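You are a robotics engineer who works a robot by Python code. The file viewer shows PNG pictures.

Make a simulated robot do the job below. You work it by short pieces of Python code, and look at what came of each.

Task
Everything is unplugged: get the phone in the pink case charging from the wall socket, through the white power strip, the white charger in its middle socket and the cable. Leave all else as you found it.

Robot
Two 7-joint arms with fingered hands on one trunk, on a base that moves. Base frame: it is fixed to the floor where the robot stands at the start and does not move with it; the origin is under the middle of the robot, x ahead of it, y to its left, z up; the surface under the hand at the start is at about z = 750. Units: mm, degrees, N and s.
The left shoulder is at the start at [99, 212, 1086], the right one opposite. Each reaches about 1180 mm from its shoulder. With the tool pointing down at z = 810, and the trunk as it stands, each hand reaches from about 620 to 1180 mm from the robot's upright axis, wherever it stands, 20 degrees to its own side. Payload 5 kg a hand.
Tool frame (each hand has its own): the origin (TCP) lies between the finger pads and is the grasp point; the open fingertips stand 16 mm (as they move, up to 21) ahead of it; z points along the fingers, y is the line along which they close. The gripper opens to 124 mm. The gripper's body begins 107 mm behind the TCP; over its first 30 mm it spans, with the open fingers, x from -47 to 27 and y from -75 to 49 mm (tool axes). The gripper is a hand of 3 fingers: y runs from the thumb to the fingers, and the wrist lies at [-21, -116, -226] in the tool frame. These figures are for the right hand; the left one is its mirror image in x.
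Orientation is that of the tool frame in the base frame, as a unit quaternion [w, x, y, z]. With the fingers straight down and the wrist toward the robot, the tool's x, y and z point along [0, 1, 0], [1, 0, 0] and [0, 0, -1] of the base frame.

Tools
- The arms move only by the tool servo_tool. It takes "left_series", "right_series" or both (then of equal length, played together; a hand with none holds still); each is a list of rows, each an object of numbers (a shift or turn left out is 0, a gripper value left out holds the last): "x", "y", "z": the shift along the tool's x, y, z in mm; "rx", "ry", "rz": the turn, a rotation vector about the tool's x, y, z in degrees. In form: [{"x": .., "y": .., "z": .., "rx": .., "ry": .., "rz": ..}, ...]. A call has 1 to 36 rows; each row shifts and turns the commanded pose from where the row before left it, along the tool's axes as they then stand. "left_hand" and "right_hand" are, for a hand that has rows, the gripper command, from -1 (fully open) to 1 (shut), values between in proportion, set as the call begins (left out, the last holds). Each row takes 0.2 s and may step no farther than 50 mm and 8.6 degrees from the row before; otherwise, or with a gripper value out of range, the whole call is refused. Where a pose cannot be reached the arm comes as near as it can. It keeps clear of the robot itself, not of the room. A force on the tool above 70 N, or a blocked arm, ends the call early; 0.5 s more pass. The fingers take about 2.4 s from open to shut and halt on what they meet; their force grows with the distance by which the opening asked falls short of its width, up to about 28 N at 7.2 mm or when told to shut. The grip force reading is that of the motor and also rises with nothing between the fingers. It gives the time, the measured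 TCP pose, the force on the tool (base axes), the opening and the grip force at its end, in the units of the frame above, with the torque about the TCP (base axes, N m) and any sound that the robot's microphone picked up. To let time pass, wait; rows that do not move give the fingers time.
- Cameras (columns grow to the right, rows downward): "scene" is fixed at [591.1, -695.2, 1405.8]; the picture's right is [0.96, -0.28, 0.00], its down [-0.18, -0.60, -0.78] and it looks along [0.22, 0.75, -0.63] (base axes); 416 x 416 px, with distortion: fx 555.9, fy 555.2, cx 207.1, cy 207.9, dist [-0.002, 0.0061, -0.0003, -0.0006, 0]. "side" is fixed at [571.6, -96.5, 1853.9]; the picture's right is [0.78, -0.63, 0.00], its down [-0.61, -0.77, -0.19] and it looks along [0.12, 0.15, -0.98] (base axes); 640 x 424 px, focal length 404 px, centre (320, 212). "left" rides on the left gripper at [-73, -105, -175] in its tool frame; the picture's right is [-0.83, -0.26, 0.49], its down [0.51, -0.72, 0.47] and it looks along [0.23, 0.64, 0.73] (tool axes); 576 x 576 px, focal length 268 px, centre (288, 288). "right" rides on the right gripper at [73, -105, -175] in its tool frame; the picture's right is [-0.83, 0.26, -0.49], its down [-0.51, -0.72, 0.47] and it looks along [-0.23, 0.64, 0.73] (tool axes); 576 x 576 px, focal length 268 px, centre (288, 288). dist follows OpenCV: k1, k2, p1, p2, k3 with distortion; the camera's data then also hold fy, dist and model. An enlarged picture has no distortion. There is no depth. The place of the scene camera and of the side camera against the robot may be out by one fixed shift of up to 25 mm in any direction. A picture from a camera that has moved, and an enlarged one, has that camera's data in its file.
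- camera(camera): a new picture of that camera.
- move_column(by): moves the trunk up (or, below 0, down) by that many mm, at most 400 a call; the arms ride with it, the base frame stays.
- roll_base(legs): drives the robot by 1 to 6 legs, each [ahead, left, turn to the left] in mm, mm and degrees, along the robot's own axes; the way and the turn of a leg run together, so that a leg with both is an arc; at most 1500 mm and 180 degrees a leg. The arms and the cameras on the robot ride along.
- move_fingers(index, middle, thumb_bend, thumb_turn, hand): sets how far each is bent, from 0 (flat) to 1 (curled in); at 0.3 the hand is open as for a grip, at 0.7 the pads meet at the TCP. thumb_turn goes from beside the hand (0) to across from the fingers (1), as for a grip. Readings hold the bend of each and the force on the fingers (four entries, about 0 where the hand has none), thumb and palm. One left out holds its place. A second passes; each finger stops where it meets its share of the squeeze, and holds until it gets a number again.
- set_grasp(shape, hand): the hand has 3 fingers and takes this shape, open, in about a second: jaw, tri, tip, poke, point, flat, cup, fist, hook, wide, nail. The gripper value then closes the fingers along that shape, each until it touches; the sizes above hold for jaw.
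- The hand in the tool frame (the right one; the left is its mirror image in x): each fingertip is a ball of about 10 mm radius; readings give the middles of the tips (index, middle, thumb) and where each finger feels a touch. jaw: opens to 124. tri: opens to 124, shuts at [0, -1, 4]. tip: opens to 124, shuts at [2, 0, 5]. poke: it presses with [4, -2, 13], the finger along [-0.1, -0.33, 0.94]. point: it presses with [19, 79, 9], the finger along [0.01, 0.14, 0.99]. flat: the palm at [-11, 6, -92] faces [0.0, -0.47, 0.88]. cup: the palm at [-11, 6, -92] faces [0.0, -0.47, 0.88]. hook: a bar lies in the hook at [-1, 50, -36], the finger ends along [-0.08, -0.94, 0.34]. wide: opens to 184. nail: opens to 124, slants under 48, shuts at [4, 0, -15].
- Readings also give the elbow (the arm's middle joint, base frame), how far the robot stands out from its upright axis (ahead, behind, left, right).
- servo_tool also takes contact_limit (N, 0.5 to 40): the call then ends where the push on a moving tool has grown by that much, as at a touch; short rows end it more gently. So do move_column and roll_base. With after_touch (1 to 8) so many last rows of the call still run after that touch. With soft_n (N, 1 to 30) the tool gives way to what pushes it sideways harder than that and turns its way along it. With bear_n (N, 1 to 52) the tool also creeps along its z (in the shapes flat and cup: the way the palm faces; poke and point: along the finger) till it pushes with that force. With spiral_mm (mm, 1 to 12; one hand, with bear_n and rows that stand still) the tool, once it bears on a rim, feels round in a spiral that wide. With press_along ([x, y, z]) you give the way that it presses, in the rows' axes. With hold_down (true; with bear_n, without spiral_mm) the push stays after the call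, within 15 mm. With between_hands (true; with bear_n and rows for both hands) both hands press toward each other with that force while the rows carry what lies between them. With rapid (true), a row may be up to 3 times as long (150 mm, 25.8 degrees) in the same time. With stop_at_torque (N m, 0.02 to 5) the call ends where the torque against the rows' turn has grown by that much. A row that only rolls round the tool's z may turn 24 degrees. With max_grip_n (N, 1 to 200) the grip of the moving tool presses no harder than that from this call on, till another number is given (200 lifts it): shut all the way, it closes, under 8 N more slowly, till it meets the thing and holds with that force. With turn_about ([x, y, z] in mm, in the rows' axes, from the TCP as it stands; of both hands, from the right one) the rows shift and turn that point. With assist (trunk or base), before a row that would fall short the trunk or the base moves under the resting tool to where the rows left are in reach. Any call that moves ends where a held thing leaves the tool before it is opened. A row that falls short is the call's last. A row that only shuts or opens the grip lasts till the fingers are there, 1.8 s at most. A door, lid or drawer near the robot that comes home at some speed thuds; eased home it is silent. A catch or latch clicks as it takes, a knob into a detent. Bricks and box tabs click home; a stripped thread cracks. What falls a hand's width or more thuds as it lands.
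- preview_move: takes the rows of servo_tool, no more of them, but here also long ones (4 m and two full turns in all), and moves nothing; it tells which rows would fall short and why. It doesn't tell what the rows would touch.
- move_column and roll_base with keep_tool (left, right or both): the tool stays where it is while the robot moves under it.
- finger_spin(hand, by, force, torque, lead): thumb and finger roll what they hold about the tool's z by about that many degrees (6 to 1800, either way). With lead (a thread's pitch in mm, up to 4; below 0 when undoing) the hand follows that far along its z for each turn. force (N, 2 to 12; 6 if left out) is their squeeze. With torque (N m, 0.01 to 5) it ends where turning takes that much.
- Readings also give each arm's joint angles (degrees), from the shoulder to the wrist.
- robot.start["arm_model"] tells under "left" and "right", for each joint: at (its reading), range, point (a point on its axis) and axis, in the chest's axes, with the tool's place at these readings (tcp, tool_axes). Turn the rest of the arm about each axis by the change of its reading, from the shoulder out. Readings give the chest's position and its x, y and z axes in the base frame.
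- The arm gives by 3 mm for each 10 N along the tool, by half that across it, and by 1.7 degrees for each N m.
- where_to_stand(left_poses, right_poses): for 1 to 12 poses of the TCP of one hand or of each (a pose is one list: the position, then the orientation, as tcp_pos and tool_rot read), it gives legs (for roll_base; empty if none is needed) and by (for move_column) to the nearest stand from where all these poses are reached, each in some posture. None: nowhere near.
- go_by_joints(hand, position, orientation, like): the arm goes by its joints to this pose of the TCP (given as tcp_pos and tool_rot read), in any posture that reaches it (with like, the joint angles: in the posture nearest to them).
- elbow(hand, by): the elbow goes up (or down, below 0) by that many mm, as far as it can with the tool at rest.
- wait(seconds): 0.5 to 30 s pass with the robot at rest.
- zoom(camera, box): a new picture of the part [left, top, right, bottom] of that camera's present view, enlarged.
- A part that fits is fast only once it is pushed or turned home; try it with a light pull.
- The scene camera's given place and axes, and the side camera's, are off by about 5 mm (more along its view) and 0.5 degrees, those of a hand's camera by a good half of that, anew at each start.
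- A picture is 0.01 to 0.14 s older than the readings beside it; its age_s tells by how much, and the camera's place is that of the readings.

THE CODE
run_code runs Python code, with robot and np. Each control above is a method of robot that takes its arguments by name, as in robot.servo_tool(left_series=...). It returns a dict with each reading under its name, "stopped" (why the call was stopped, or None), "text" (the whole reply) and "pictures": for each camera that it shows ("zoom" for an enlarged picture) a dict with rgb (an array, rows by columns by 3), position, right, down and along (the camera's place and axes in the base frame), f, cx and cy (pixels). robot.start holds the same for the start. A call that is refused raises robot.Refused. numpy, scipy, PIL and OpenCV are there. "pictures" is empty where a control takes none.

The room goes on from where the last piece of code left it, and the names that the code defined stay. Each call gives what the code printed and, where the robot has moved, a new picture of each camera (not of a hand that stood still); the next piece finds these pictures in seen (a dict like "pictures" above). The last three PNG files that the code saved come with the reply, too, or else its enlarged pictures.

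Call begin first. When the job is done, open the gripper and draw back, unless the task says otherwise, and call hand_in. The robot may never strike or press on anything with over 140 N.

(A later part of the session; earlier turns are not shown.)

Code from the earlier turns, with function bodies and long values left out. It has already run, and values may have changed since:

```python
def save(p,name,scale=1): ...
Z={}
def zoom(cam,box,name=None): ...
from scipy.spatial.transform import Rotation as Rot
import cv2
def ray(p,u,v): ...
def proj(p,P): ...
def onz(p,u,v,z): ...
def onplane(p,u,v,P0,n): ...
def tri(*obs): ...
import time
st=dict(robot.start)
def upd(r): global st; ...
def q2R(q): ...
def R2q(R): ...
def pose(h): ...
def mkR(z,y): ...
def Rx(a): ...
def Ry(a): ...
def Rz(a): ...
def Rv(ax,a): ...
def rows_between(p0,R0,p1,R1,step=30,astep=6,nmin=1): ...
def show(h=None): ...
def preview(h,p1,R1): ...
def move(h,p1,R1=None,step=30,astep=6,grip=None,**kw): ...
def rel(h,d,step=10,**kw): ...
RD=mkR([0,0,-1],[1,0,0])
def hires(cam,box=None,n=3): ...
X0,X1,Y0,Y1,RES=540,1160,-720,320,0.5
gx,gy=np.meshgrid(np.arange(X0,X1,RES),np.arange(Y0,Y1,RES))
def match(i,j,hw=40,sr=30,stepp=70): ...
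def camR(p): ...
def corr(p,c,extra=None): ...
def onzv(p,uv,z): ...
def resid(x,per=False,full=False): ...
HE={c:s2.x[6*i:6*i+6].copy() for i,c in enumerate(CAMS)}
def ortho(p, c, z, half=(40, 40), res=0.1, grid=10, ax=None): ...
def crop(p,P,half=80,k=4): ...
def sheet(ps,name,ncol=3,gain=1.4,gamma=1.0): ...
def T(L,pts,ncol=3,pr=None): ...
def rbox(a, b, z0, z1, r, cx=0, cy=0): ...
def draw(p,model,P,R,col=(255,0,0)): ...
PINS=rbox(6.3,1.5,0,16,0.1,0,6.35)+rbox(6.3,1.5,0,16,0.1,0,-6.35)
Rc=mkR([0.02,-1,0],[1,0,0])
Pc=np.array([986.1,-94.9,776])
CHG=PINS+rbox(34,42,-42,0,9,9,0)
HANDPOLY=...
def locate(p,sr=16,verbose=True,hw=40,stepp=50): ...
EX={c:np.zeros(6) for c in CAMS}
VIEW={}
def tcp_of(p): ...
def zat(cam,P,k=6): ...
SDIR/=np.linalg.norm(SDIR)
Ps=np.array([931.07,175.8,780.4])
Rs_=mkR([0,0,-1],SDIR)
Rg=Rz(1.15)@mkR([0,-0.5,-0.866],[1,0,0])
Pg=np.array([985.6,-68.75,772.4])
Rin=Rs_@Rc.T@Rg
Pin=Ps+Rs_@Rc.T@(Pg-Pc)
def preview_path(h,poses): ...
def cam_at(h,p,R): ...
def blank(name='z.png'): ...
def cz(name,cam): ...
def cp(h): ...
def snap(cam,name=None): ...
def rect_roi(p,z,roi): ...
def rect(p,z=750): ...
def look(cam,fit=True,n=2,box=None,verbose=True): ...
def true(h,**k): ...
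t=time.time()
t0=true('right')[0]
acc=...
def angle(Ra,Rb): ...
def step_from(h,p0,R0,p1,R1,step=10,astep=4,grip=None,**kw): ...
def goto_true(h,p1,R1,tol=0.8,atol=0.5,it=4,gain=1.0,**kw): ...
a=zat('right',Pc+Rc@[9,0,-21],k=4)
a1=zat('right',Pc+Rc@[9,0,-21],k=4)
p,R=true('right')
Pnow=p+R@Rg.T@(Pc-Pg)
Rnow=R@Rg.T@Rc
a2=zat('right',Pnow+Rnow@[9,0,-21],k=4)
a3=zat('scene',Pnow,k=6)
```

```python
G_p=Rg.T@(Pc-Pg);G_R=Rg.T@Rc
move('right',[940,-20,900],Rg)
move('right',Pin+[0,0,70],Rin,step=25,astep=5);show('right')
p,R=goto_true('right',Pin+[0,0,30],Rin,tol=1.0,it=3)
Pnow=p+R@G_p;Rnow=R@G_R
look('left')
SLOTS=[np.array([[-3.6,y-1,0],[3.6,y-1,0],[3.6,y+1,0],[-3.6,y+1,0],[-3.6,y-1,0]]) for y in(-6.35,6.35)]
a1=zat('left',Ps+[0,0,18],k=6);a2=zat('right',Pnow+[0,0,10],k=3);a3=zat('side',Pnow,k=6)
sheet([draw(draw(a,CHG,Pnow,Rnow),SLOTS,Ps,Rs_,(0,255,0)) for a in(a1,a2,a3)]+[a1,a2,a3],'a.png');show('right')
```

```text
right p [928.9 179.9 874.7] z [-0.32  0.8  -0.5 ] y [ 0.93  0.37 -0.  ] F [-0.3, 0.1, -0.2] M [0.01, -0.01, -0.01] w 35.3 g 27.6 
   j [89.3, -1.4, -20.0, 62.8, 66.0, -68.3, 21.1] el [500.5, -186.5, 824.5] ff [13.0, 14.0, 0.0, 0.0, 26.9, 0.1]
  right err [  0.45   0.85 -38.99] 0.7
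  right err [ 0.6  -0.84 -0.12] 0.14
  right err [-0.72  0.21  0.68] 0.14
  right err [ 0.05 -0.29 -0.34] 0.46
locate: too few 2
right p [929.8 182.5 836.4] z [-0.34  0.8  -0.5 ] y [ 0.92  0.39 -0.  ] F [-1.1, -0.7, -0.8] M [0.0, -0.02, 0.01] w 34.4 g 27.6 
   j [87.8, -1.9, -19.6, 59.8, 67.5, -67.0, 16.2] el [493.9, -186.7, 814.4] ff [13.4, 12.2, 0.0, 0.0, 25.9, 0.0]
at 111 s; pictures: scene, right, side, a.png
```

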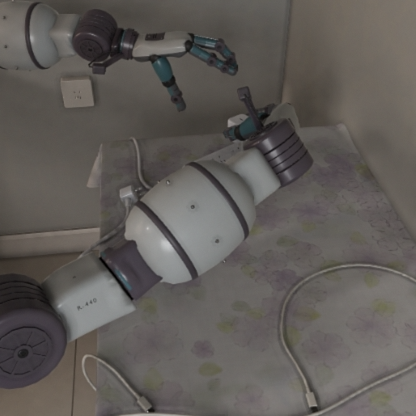

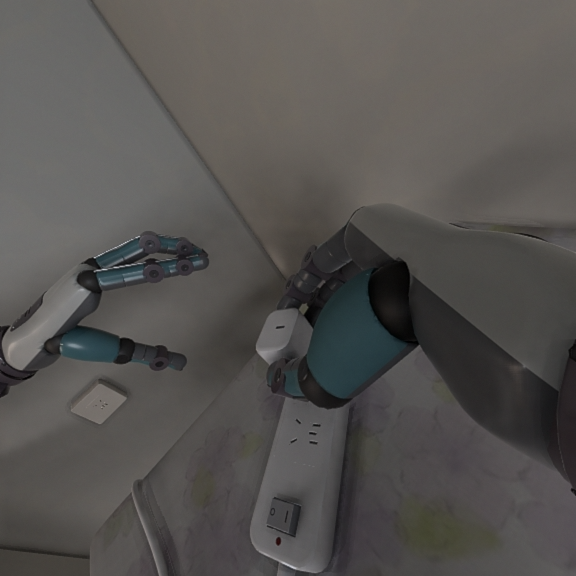

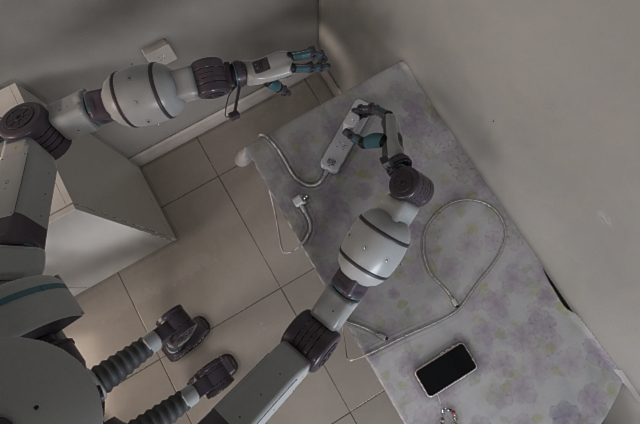

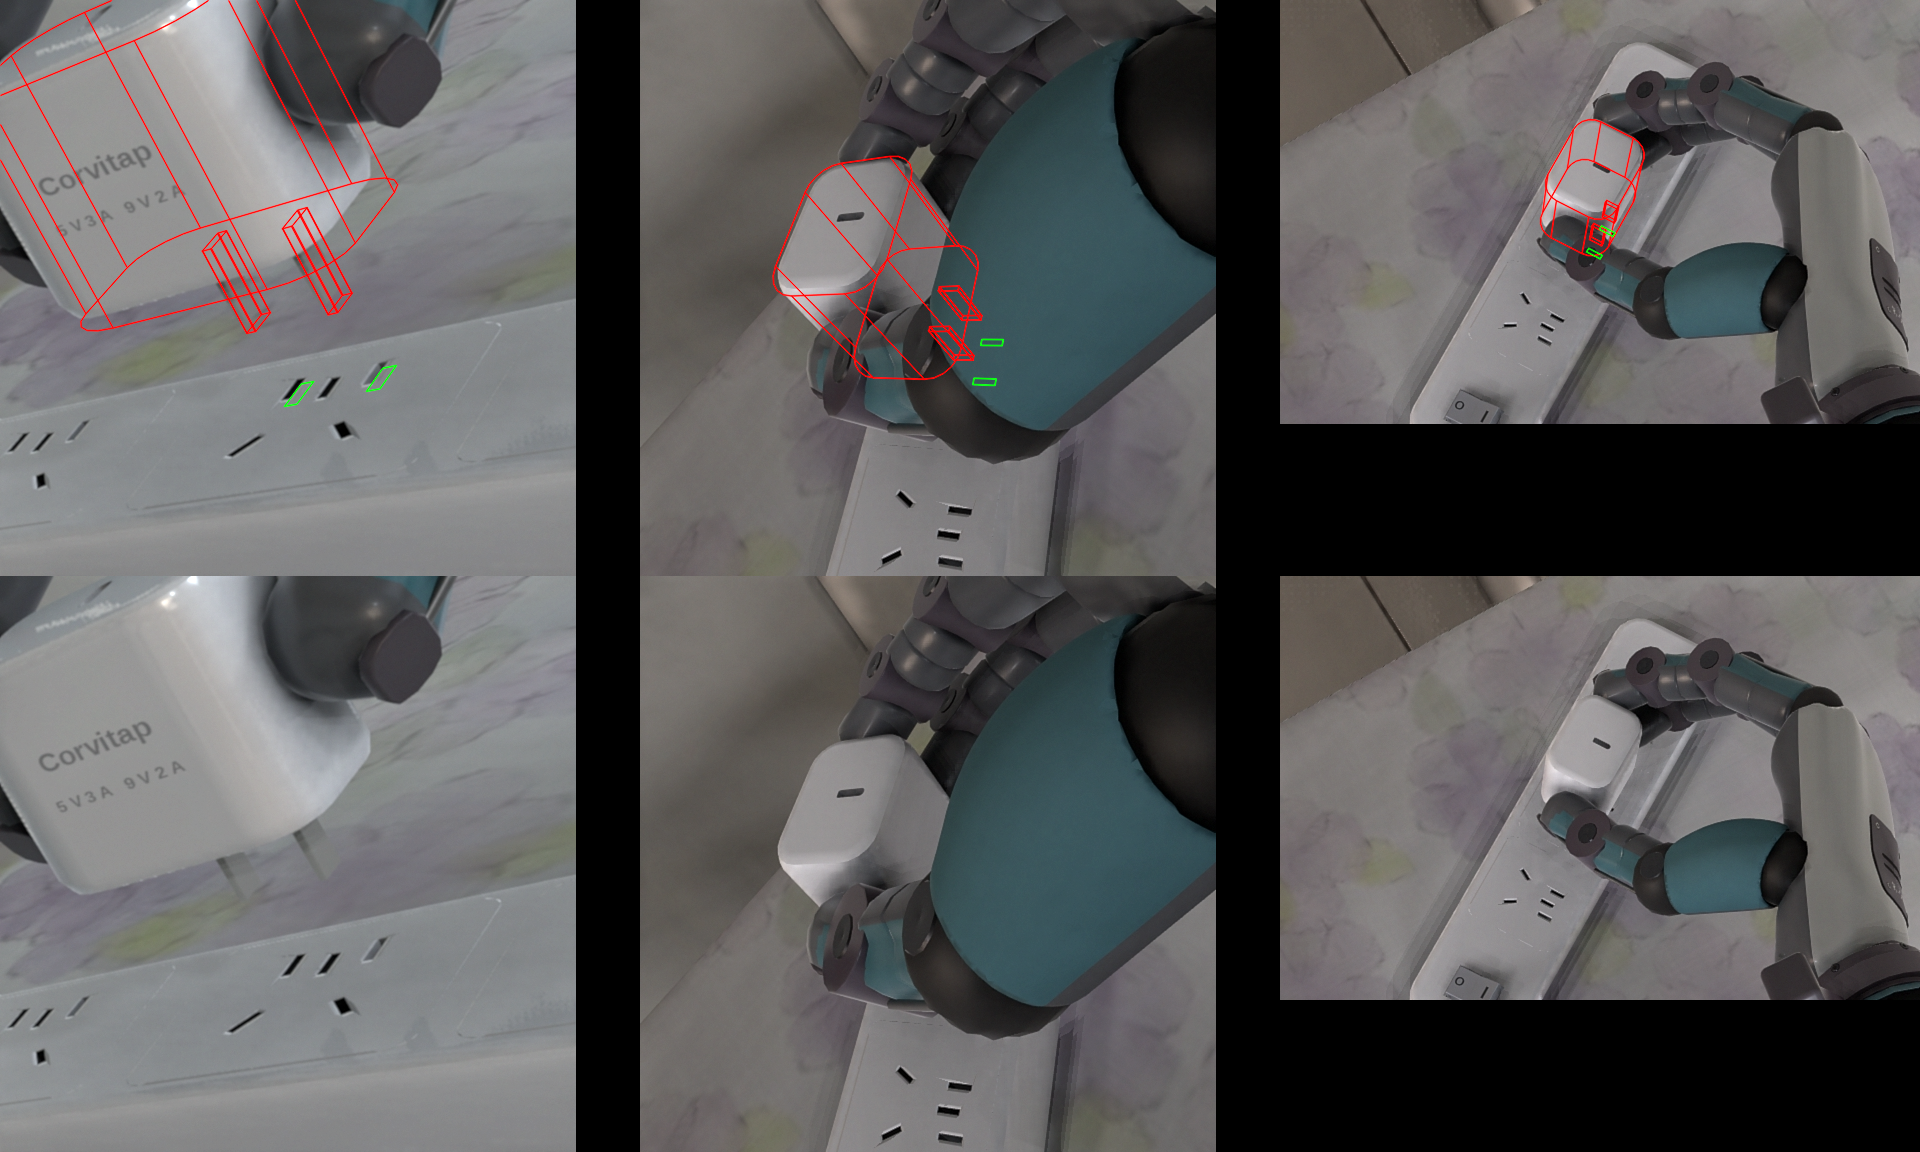

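```python
r=upd(robot.elbow(hand='right',by=90));print(r['stopped']);show('right')
p,R=true('right',n=3)
p,R=goto_true('right',Pin+[0,0,19.5],Rin,tol=0.7,it=3)
Pnow=p+R@G_p;Rnow=R@G_R
a1=zat('left',Ps+[0,0,10],k=6);a2=zat('right',Ps-SDIR*30,k=3)
Ps1=Ps-SDIR*48.8
sheet([draw(draw(draw(a,CHG,Pnow,Rnow),SLOTS,Ps,Rs_,(0,255,0)),SLOTS,Ps1,Rs_,(0,255,0)) for a in(a1,a2)]+[a1,a2],'a.png',ncol=2);show('right')
```

```text
None
right p [930.  182.2 836.4] z [-0.34  0.8  -0.5 ] y [ 0.92  0.39 -0.  ] F [0.4, 1.0, -1.4] M [-0.04, 0.0, -0.04] w 34.4 g 28.9 
   j [100.8, 13.9, -59.5, 59.8, 104.1, -45.0, 18.1] el [533.9, -295.4, 899.7] ff [13.5, 12.5, 0.0, 0.0, 26.1, 0.0]
locate right 8 med 0.061 corr [-2.09 -1.4   1.09 -0.01  0.06  0.03]
  right err [  0.01  -0.01 -10.82] 0.43
  right err [0.08 0.91 0.13] 0.1
  right err [-0.17 -0.3   0.37] 0.07
right p [928.8 181.3 825.6] z [-0.33  0.8  -0.5 ] y [0.93 0.38 0.  ] F [0.0, -0.4, -0.3] M [-0.02, 0.0, 0.02] w 34.3 g 28.1 
   j [100.0, 13.8, -59.3, 59.6, 103.6, -44.3, 17.8] el [528.1, -296.9, 897.2] ff [12.9, 13.4, 0.0, 0.0, 26.5, 0.0]
at 114 s; pictures: scene, right, side, a.png
```

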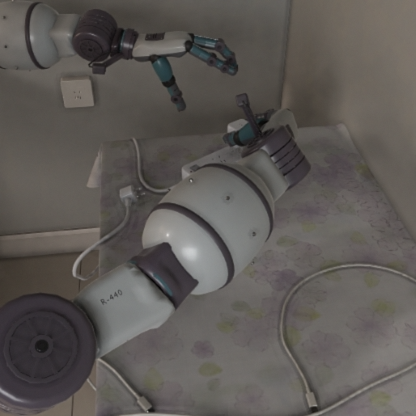

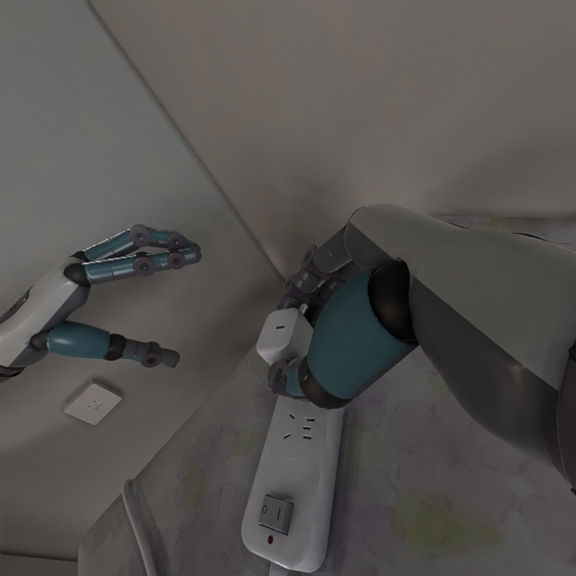

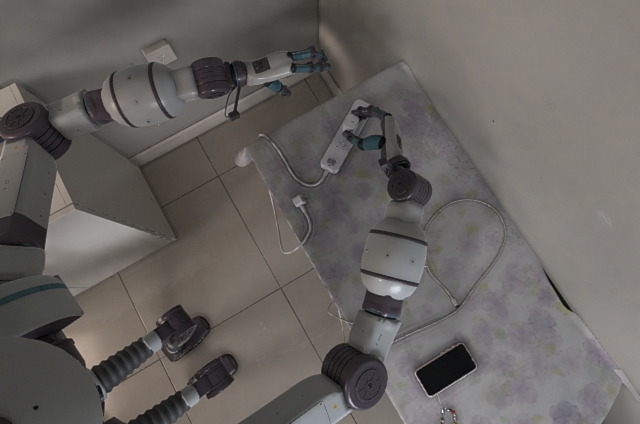

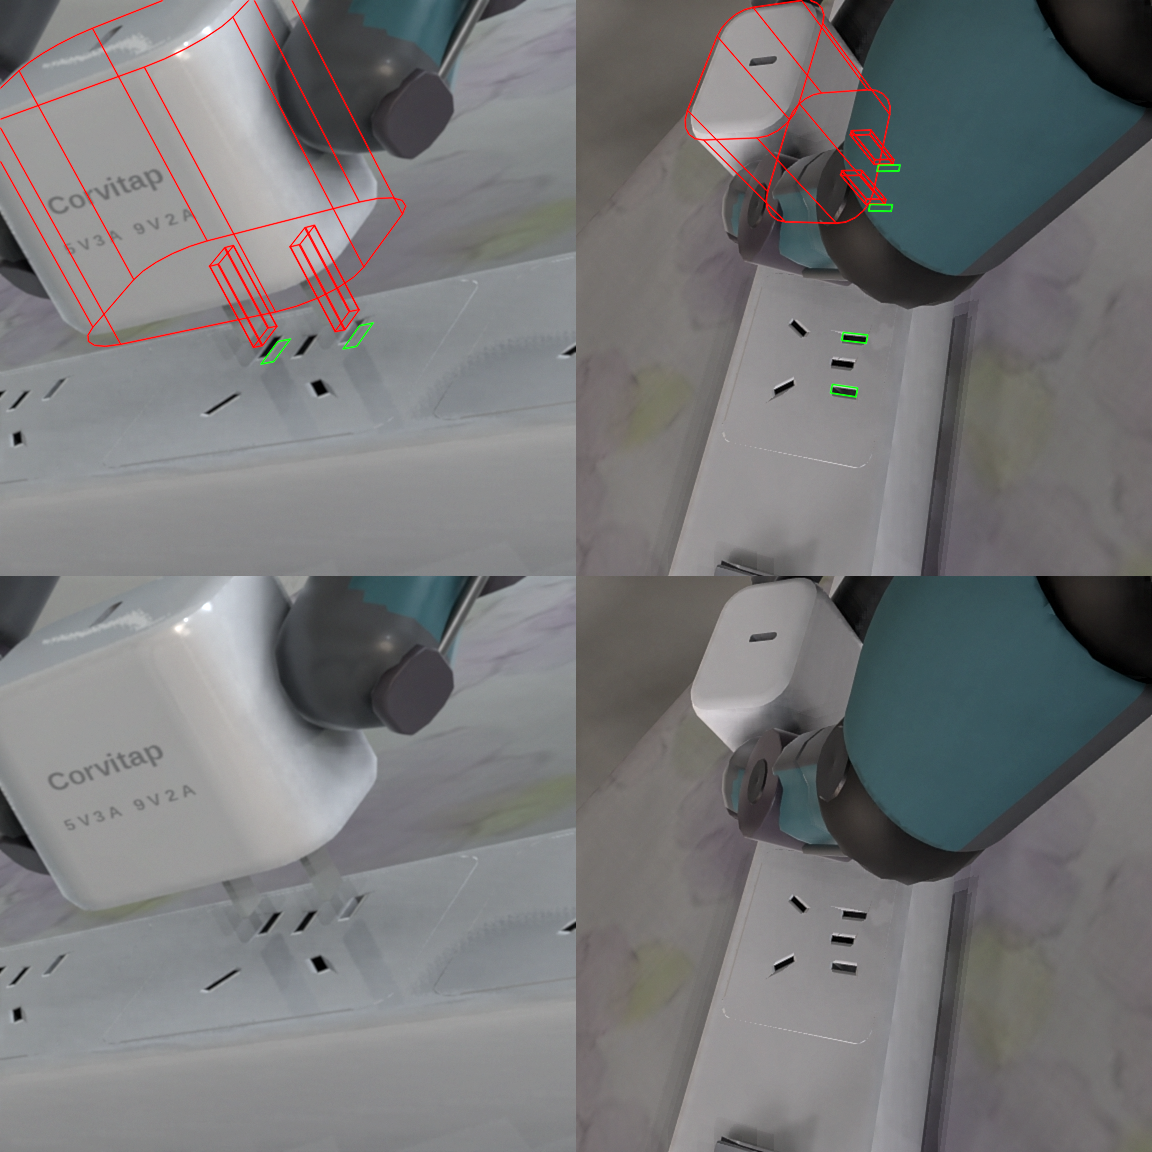

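```python
def enh(p,lo=None,hi=None):
    q=dict(p);im=np.asarray(p['rgb']).astype(float)
    a,b=np.percentile(im,[1,99.5]);lo=a if lo is None else lo;hi=b if hi is None else hi
    q['rgb']=np.clip((im-lo)/(hi-lo)*255,0,255).astype(np.uint8);return q
c1=enh(crop(a1,Ps+[0,0,5],half=100,k=4))
PORT=rbox(8.6,2.8,-42.1,-42.1,1.3,5.8,0)[:1]
a2=zat('right',Pnow+Rnow@[5.8,0,-42],k=6)
c2=enh(crop(a2,Pnow+Rnow@[5.8,0,-42],half=200,k=2))
c0=enh(crop(Z['chg_before'],Pc+Rc@[5.8,0,-42],half=133,k=3))
sheet([c1,draw(draw(c1,PINS,Pnow,Rnow),SLOTS,Ps,Rs_,(0,255,0)),draw(c0,PORT+CHG[20:22],Pc,Rc),draw(c2,PORT+CHG[20:22],Pnow,Rnow)],'a.png',ncol=2,gain=1)
```

```text
at 114 s; pictures: a.png
```

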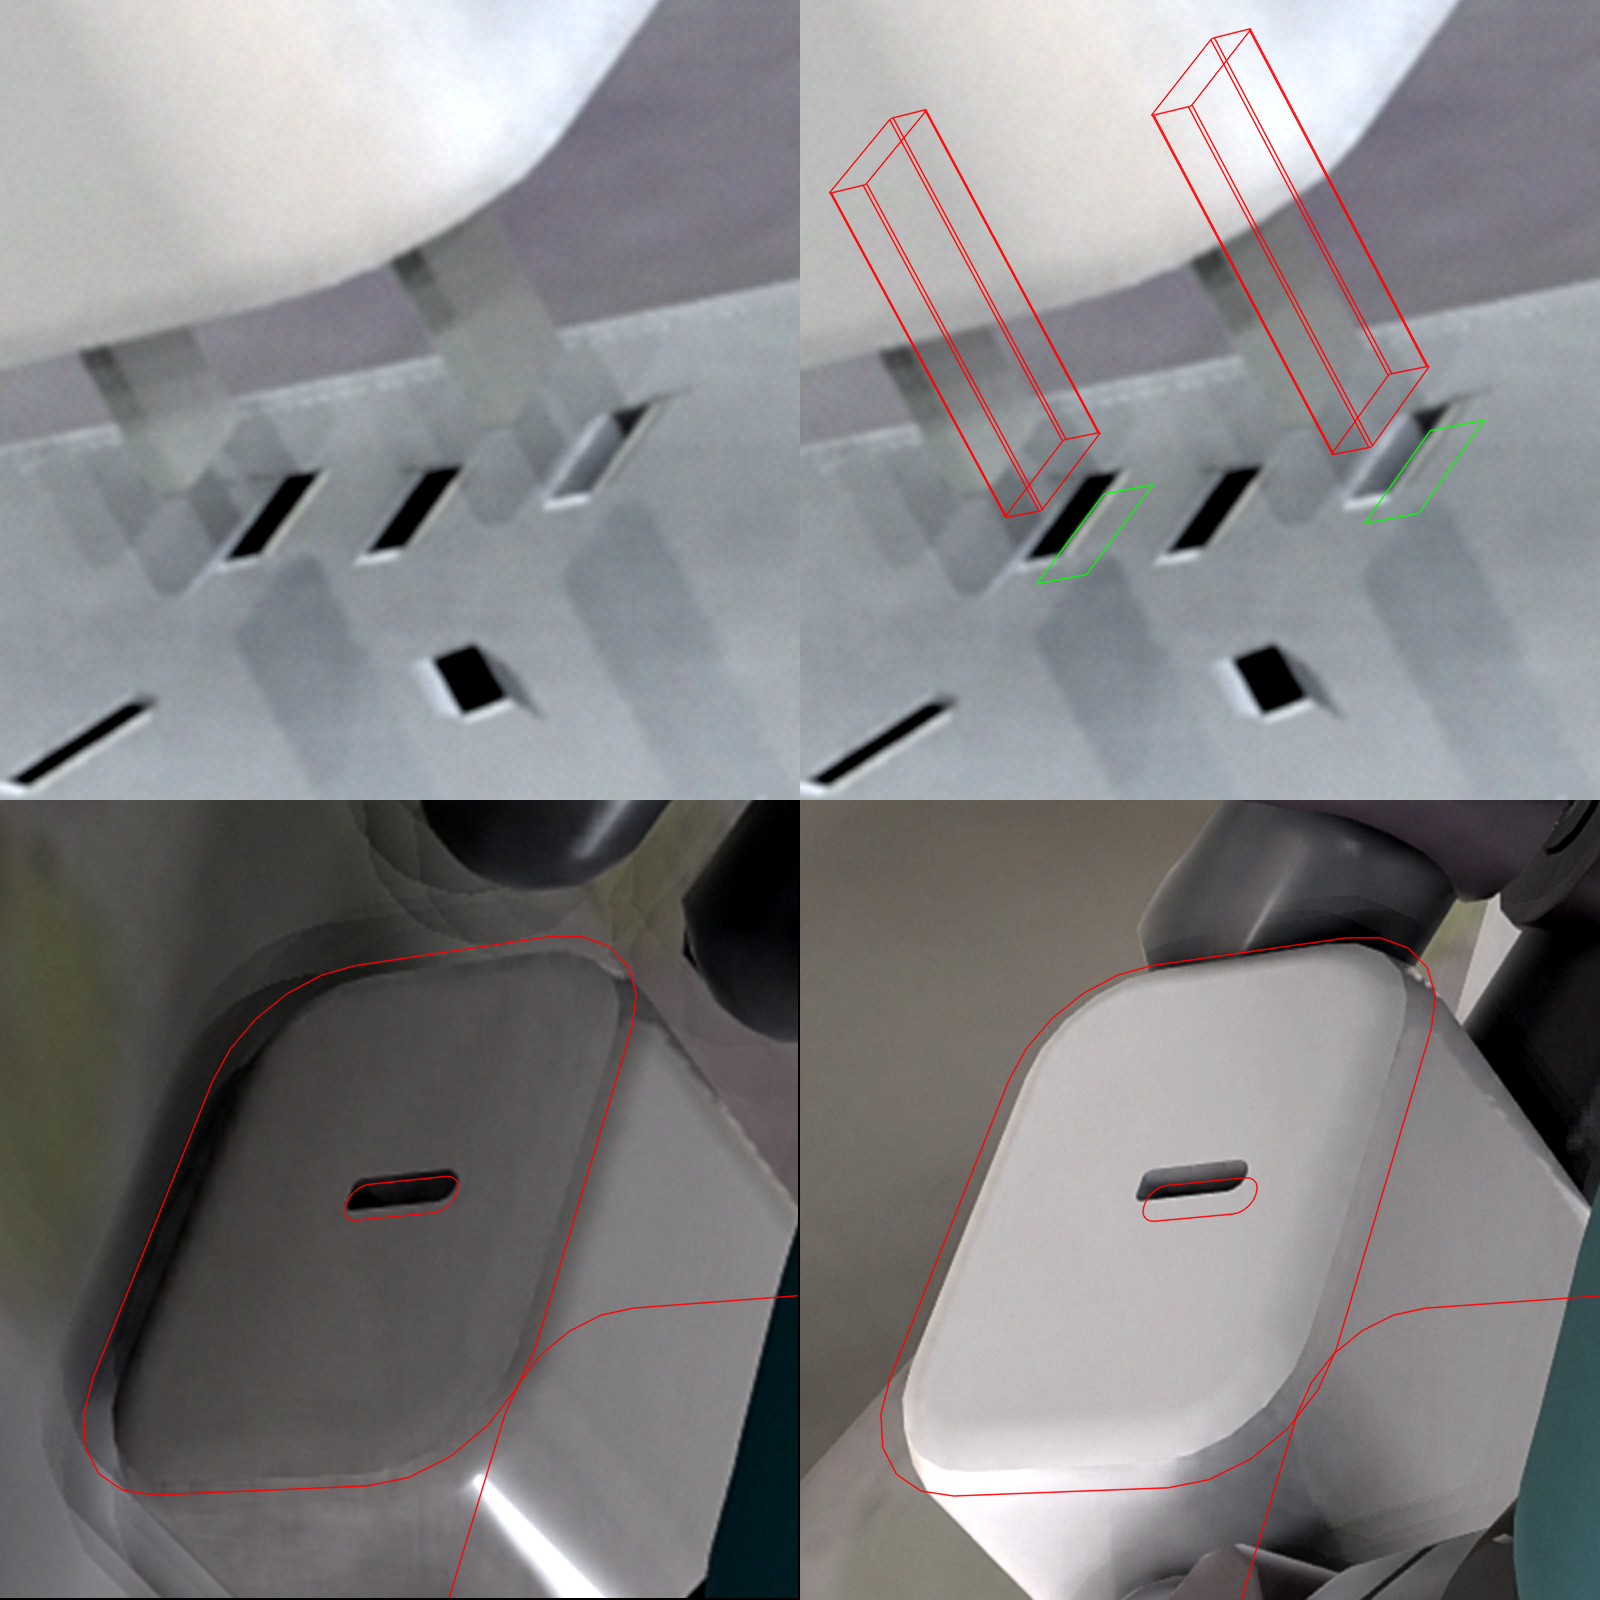

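```python
Pin2=Pin-0.7*SDIR
p,R=goto_true('right',Pin2+[0,0,18],Rin,tol=0.45,it=5,gain=0.7)
r=step_from('right',p,R,p+[0,0,-7],R,step=1,contact_limit=4);show('right')
p,R=true('right');print(p-Pin2)
a1=zat('left',Ps+[0,0,10],k=6)
sheet([enh(a1),enh(crop(a1,Ps+[0,0,5],half=96,k=3))],'a.png',gain=1)
```

```text
right err [-0.82 -0.58 -1.11] 0.06
  right err [-0.88 -0.39 -1.21] 0.08
  right err [0.18 0.51 0.16] 0.1
  right err [0.15 0.35 0.11] 0.08
right p [928.5 181.4 818.1] z [-0.33  0.8  -0.5 ] y [0.92 0.38 0.  ] F [0.4, -0.2, 0.4] M [-0.02, -0.01, 0.01] w 34.3 g 28.2 
   j [99.4, 13.6, -59.2, 59.4, 103.5, -44.2, 17.2] el [528.0, -293.4, 889.7] ff [13.1, 13.8, 0.0, 0.1, 26.8, 0.1]
locate right 6 med 0.021 corr [-0.11 -2.64  0.58 -0.    0.02  0.02]
[-0.13  0.41 11.9 ]
at 117 s; pictures: scene, right, side, a.png
```

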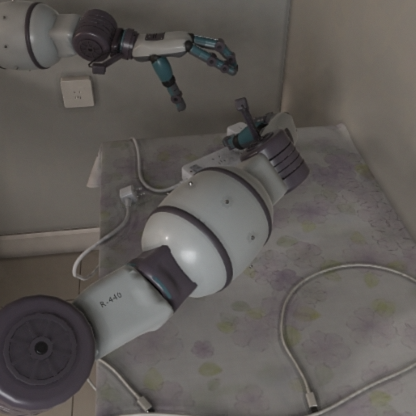

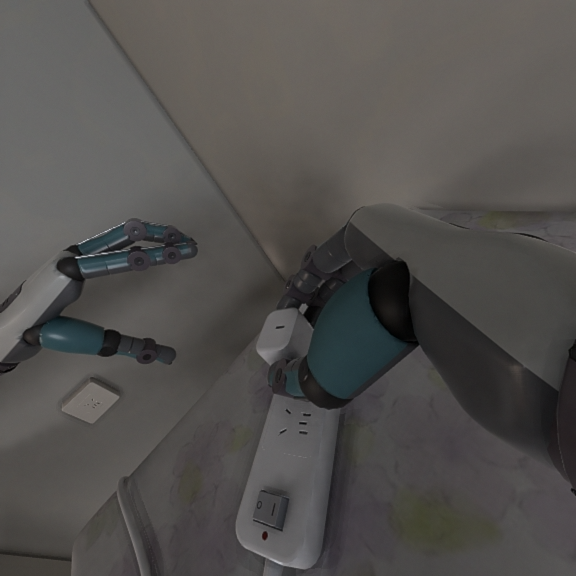

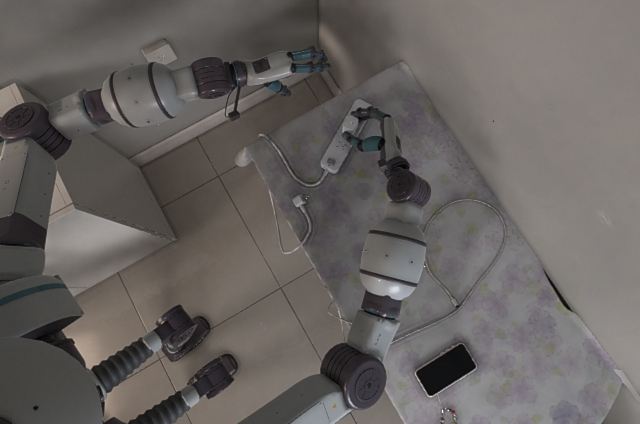

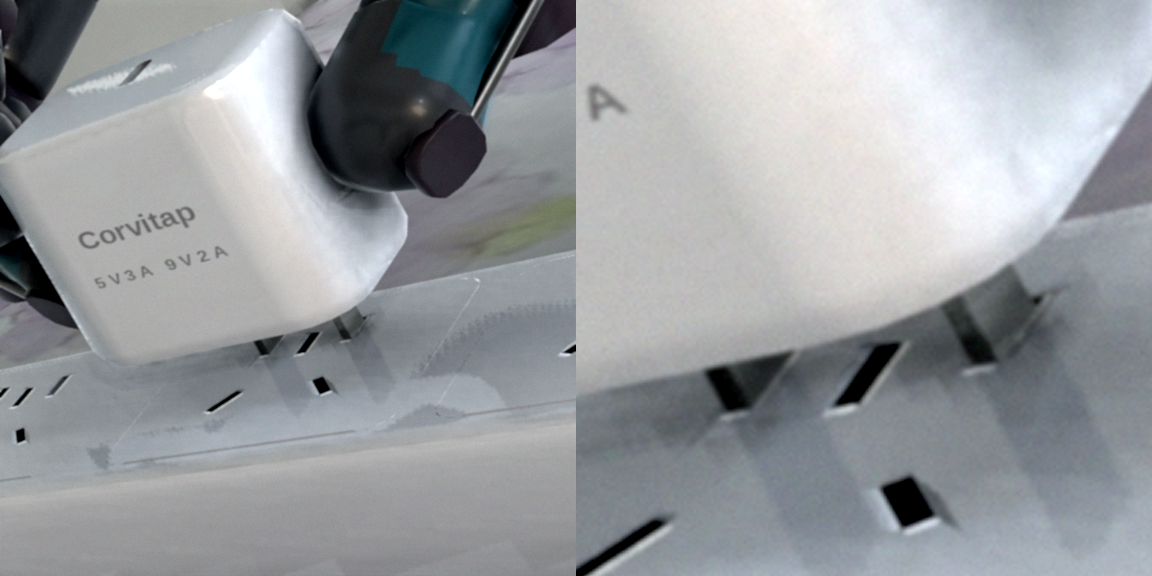

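```python
for i in range(5):
    r=rel('right',[0,0,-3],step=1,contact_limit=14)
    upd(robot.wait(seconds=0.5))
    print(i,r['stopped'],pose('right')[0]-Pin2,st['right_mean force'],st['right_moment'],st['right_fingertips'],[l for l in r['text'].split('\n') if 'sound' in l or 'click' in l])
    if st['right_mean force'][2]>18 or r['stopped']: break
a1=zat('left',Ps+[0,0,15],k=5)
p,R=true('right');print(p-Pin2)
sheet([enh(a1),zat('right',Ps+[0,0,42],k=4)],'a.png',gain=1)
```

```text
0 None [-1.18  2.93 10.35] [0.35, 0.53, 4.49] [0.0, -0.05, -0.01] [[12.0, 28.5, 4.8], [-12.6, 28.3, 4.6], [0.5, -28.9, 2.9]] []
1 None [0.12 2.23 7.95] [0.39, 0.51, 7.84] [0.01, -0.05, 0.02] [[12.0, 28.5, 4.8], [-12.6, 28.3, 4.6], [0.5, -28.9, 2.9]] []
2 None [-0.68  2.33  4.45] [0.15, 0.38, 6.75] [-0.03, 0.0, -0.03] [[13.0, 27.0, 4.4], [-13.2, 26.7, 5.4], [0.2, -30.1, 2.1]] []
MISS right 3.2 0.2
3 None [1.02 3.13 4.05] [-0.29, 0.6, 8.99] [0.01, 0.03, 0.04] [[13.8, 26.8, 5.2], [-13.2, 26.7, 5.4], [0.2, -30.1, 2.1]] []
4 None [-0.38  2.03  1.75] [0.11, 0.65, 14.05] [0.0, -0.06, -0.06] [[13.8, 26.8, 5.2], [-13.2, 26.7, 5.4], [1.5, -29.8, 2.4]] []
locate: too few 4
[0.73 1.46 2.1 ]
at 124 s; pictures: scene, right, side, a.png
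```

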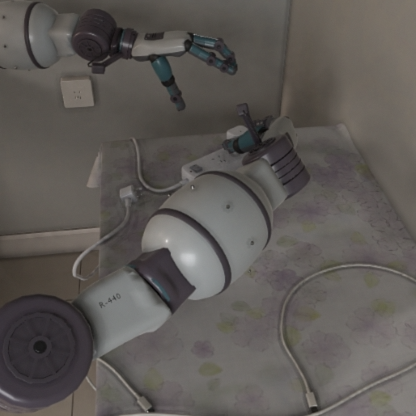

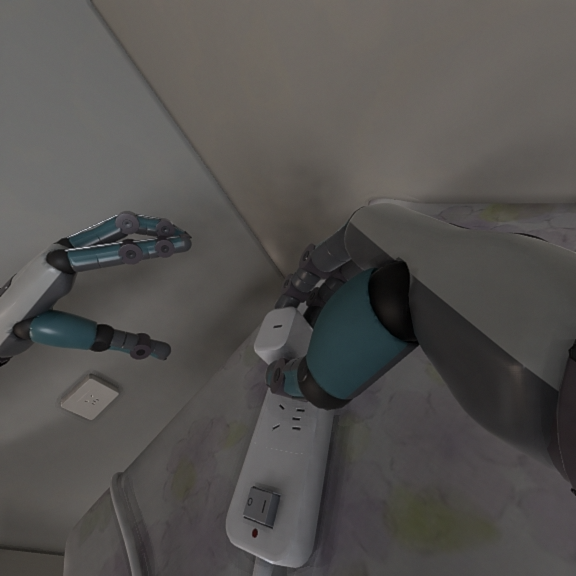

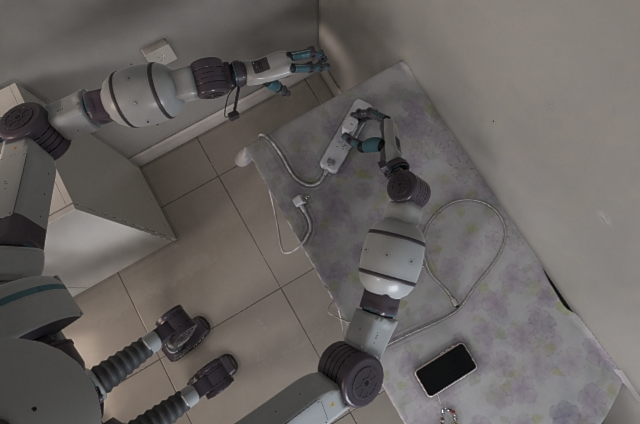

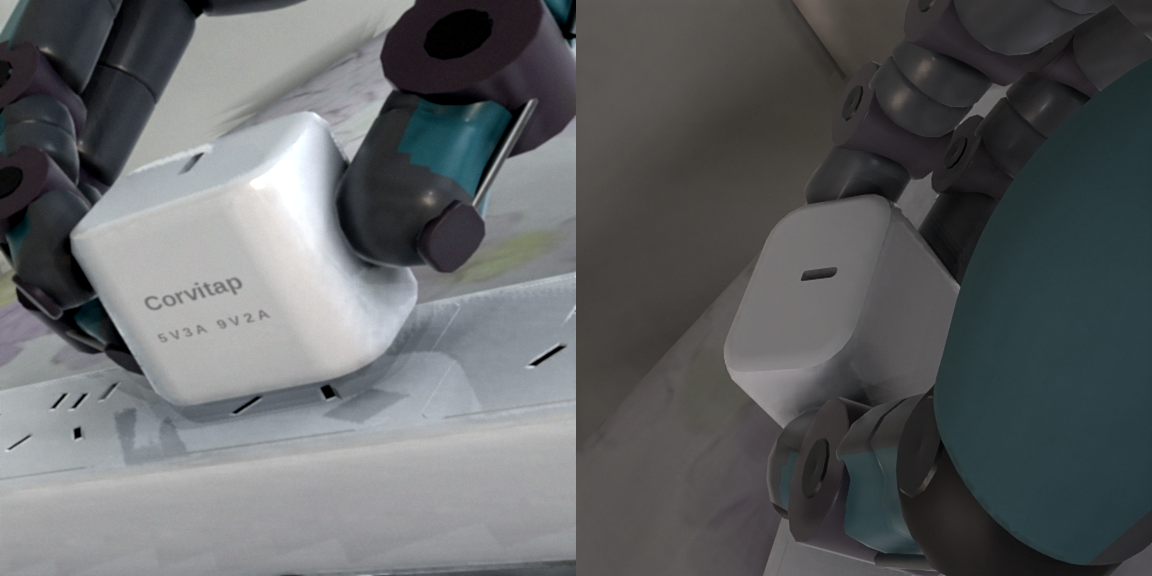

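```python
def sounds(r): return [l for l in r['text'].split('\n') if any(w in l.lower() for w in('sound','click','thud','heard','hear'))]
for i in range(4):
    r=rel('right',[0,0,-2.5],step=0.8,contact_limit=14)
    upd(robot.wait(seconds=0.5))
    print(i,r['stopped'],pose('right')[0]-Pin2,st['right_mean force'],st['right_moment'],st['right_fingertips'],st['right_finger forces'],sounds(r))
    if st['right_mean force'][2]>24 or r['stopped']: break
a1=zat('left',Ps+[0,0,15],k=5)
sheet([enh(a1),draw(enh(a1),CHG,Ps,Rs_),zat('right',Ps+[0,0,42],k=4)],'a.png',gain=1)
```

```text
0 None [-0.78  2.63  0.85] [0.56, 1.67, 15.89] [0.01, -0.05, 0.02] [[13.9, 28.3, 4.6], [-13.2, 26.7, 5.4], [1.5, -29.8, 2.4]] [13.9, 14.3, 0.0, 0.0, 27.9, 0.0] []
1 None [-1.38  1.63 -0.85] [0.47, 1.06, 17.08] [0.1, -0.18, 0.01] [[13.6, 27.8, 5.8], [-13.2, 26.7, 5.4], [3.0, -28.4, 3.8]] [12.8, 14.6, 0.0, 0.0, 27.0, 0.1] []
MISS right 3.4 0.0
2 None [ 1.02  2.63 -1.75] [-0.2, 0.87, 18.35] [0.07, -0.14, 0.05] [[13.6, 27.8, 5.8], [-13.3, 27.0, 3.6], [3.0, -28.4, 3.8]] [12.9, 14.5, 0.0, 0.1, 27.7, 0.0] []
MISS right 4.5 0.4
3 None [-2.58  5.43 -3.15] [-0.5, 4.78, 17.88] [0.21, -0.19, 0.03] [[13.6, 27.8, 5.8], [-12.5, 26.4, 3.6], [3.7, -29.9, 3.8]] [13.4, 25.6, 0.0, 0.0, 26.6, 0.0] []
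at 131 s; pictures: scene, right, side, a.png
```

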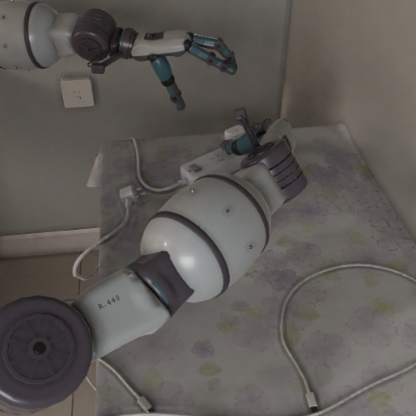

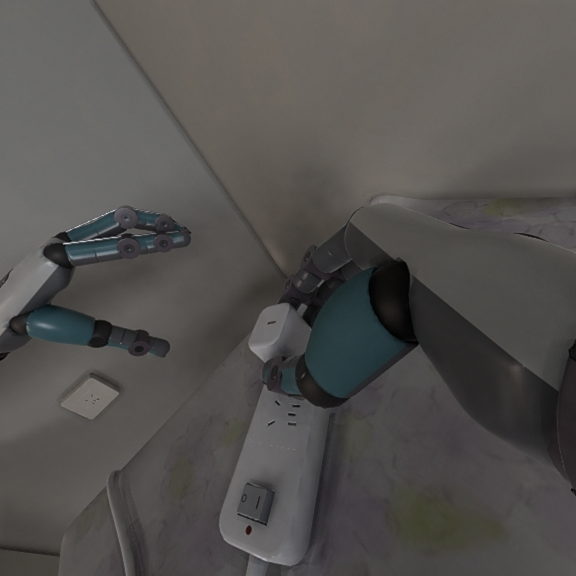

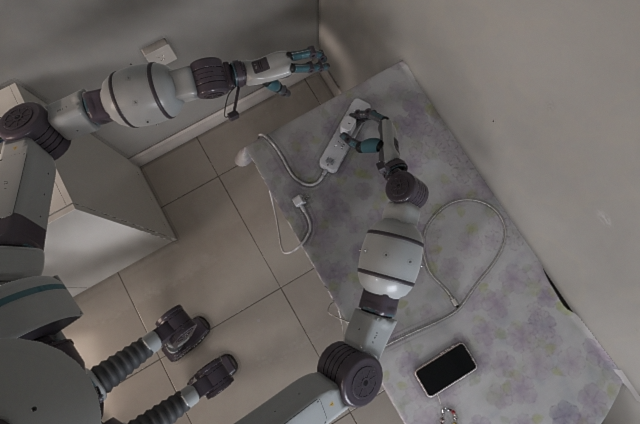

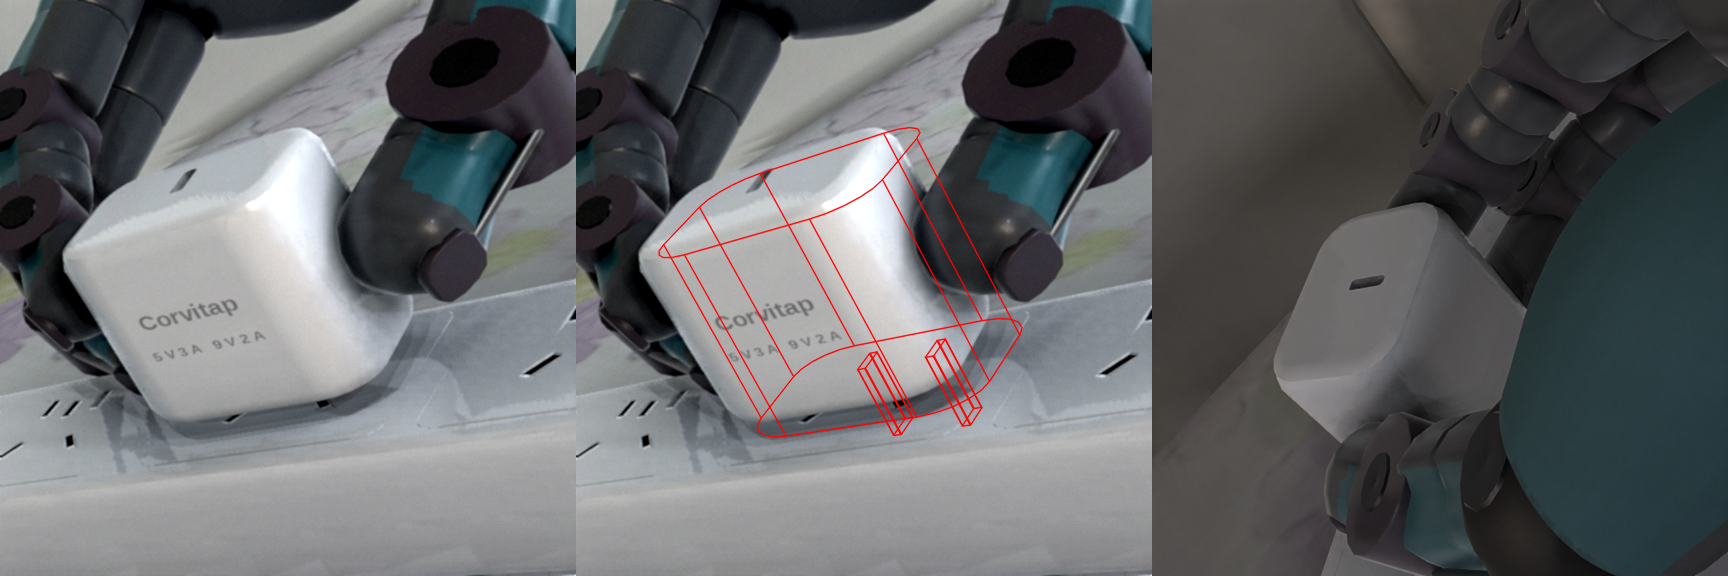

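```python
rel('right',[0,-1,5],step=1.5);upd(robot.wait(seconds=0.5));print(st['right_mean force'])
upd(robot.servo_tool(right_series=[{}],right_hand=-0.1));show('right')
p,R=pose('right')
move('right',p+[0,0,10]-R[:,2]*15,R,step=8)
move('right',p+[0,-30,110]-R[:,2]*40,R,step=20)
Rv1=Rz(22.3)@RD
move('right',[930,60,900],Rv1);show('right')
v=look('right',n=3)
a1=zat('left',Ps+[0,0,15],k=5);a2=zat('right',Ps+[0,0,15],k=5);a3=zat('scene',Ps+[0,0,15],k=6)
sheet([enh(a1),enh(a2),enh(a3)]+[draw(enh(a),CHG+PORT,Ps,Rs_) for a in(a1,a2,a3)],'a.png',gain=1)
```

```text
MISS right 5.9 0.3
[-0.13, 3.18, 9.51]
right p [928.3 183.6 805.2] z [-0.33  0.8  -0.49] y [0.92 0.39 0.01] F [0.4, -0.2, -0.6] M [-0.03, -0.01, 0.04] w 68.6 g 0.2 
   j [98.6, 13.0, -58.8, 58.0, 105.0, -44.2, 14.3] el [526.7, -290.2, 883.9] ff [0.1, 0.0, 0.0, 0.0, 0.1, 0.0]
MISS right 7.7 1.0
right p [930.9  61.9 898.7] z [-0.  0. -1.] y [ 0.92  0.38 -0.  ] F [-0.1, -0.1, -0.3] M [0.0, -0.02, 0.02] w 68.4 g 0.0 
   j [125.3, 21.0, -83.7, 77.4, 66.4, -65.1, 37.8] el [557.4, -349.6, 1082.9] ff [0.0, 0.0, 0.1, 0.1, 0.1, 0.1]
locate right 52 med 0.049 corr [ 0.3  -1.03  0.24  0.05  0.13 -0.04]
at 141 s; pictures: scene, right, side, a.png
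```

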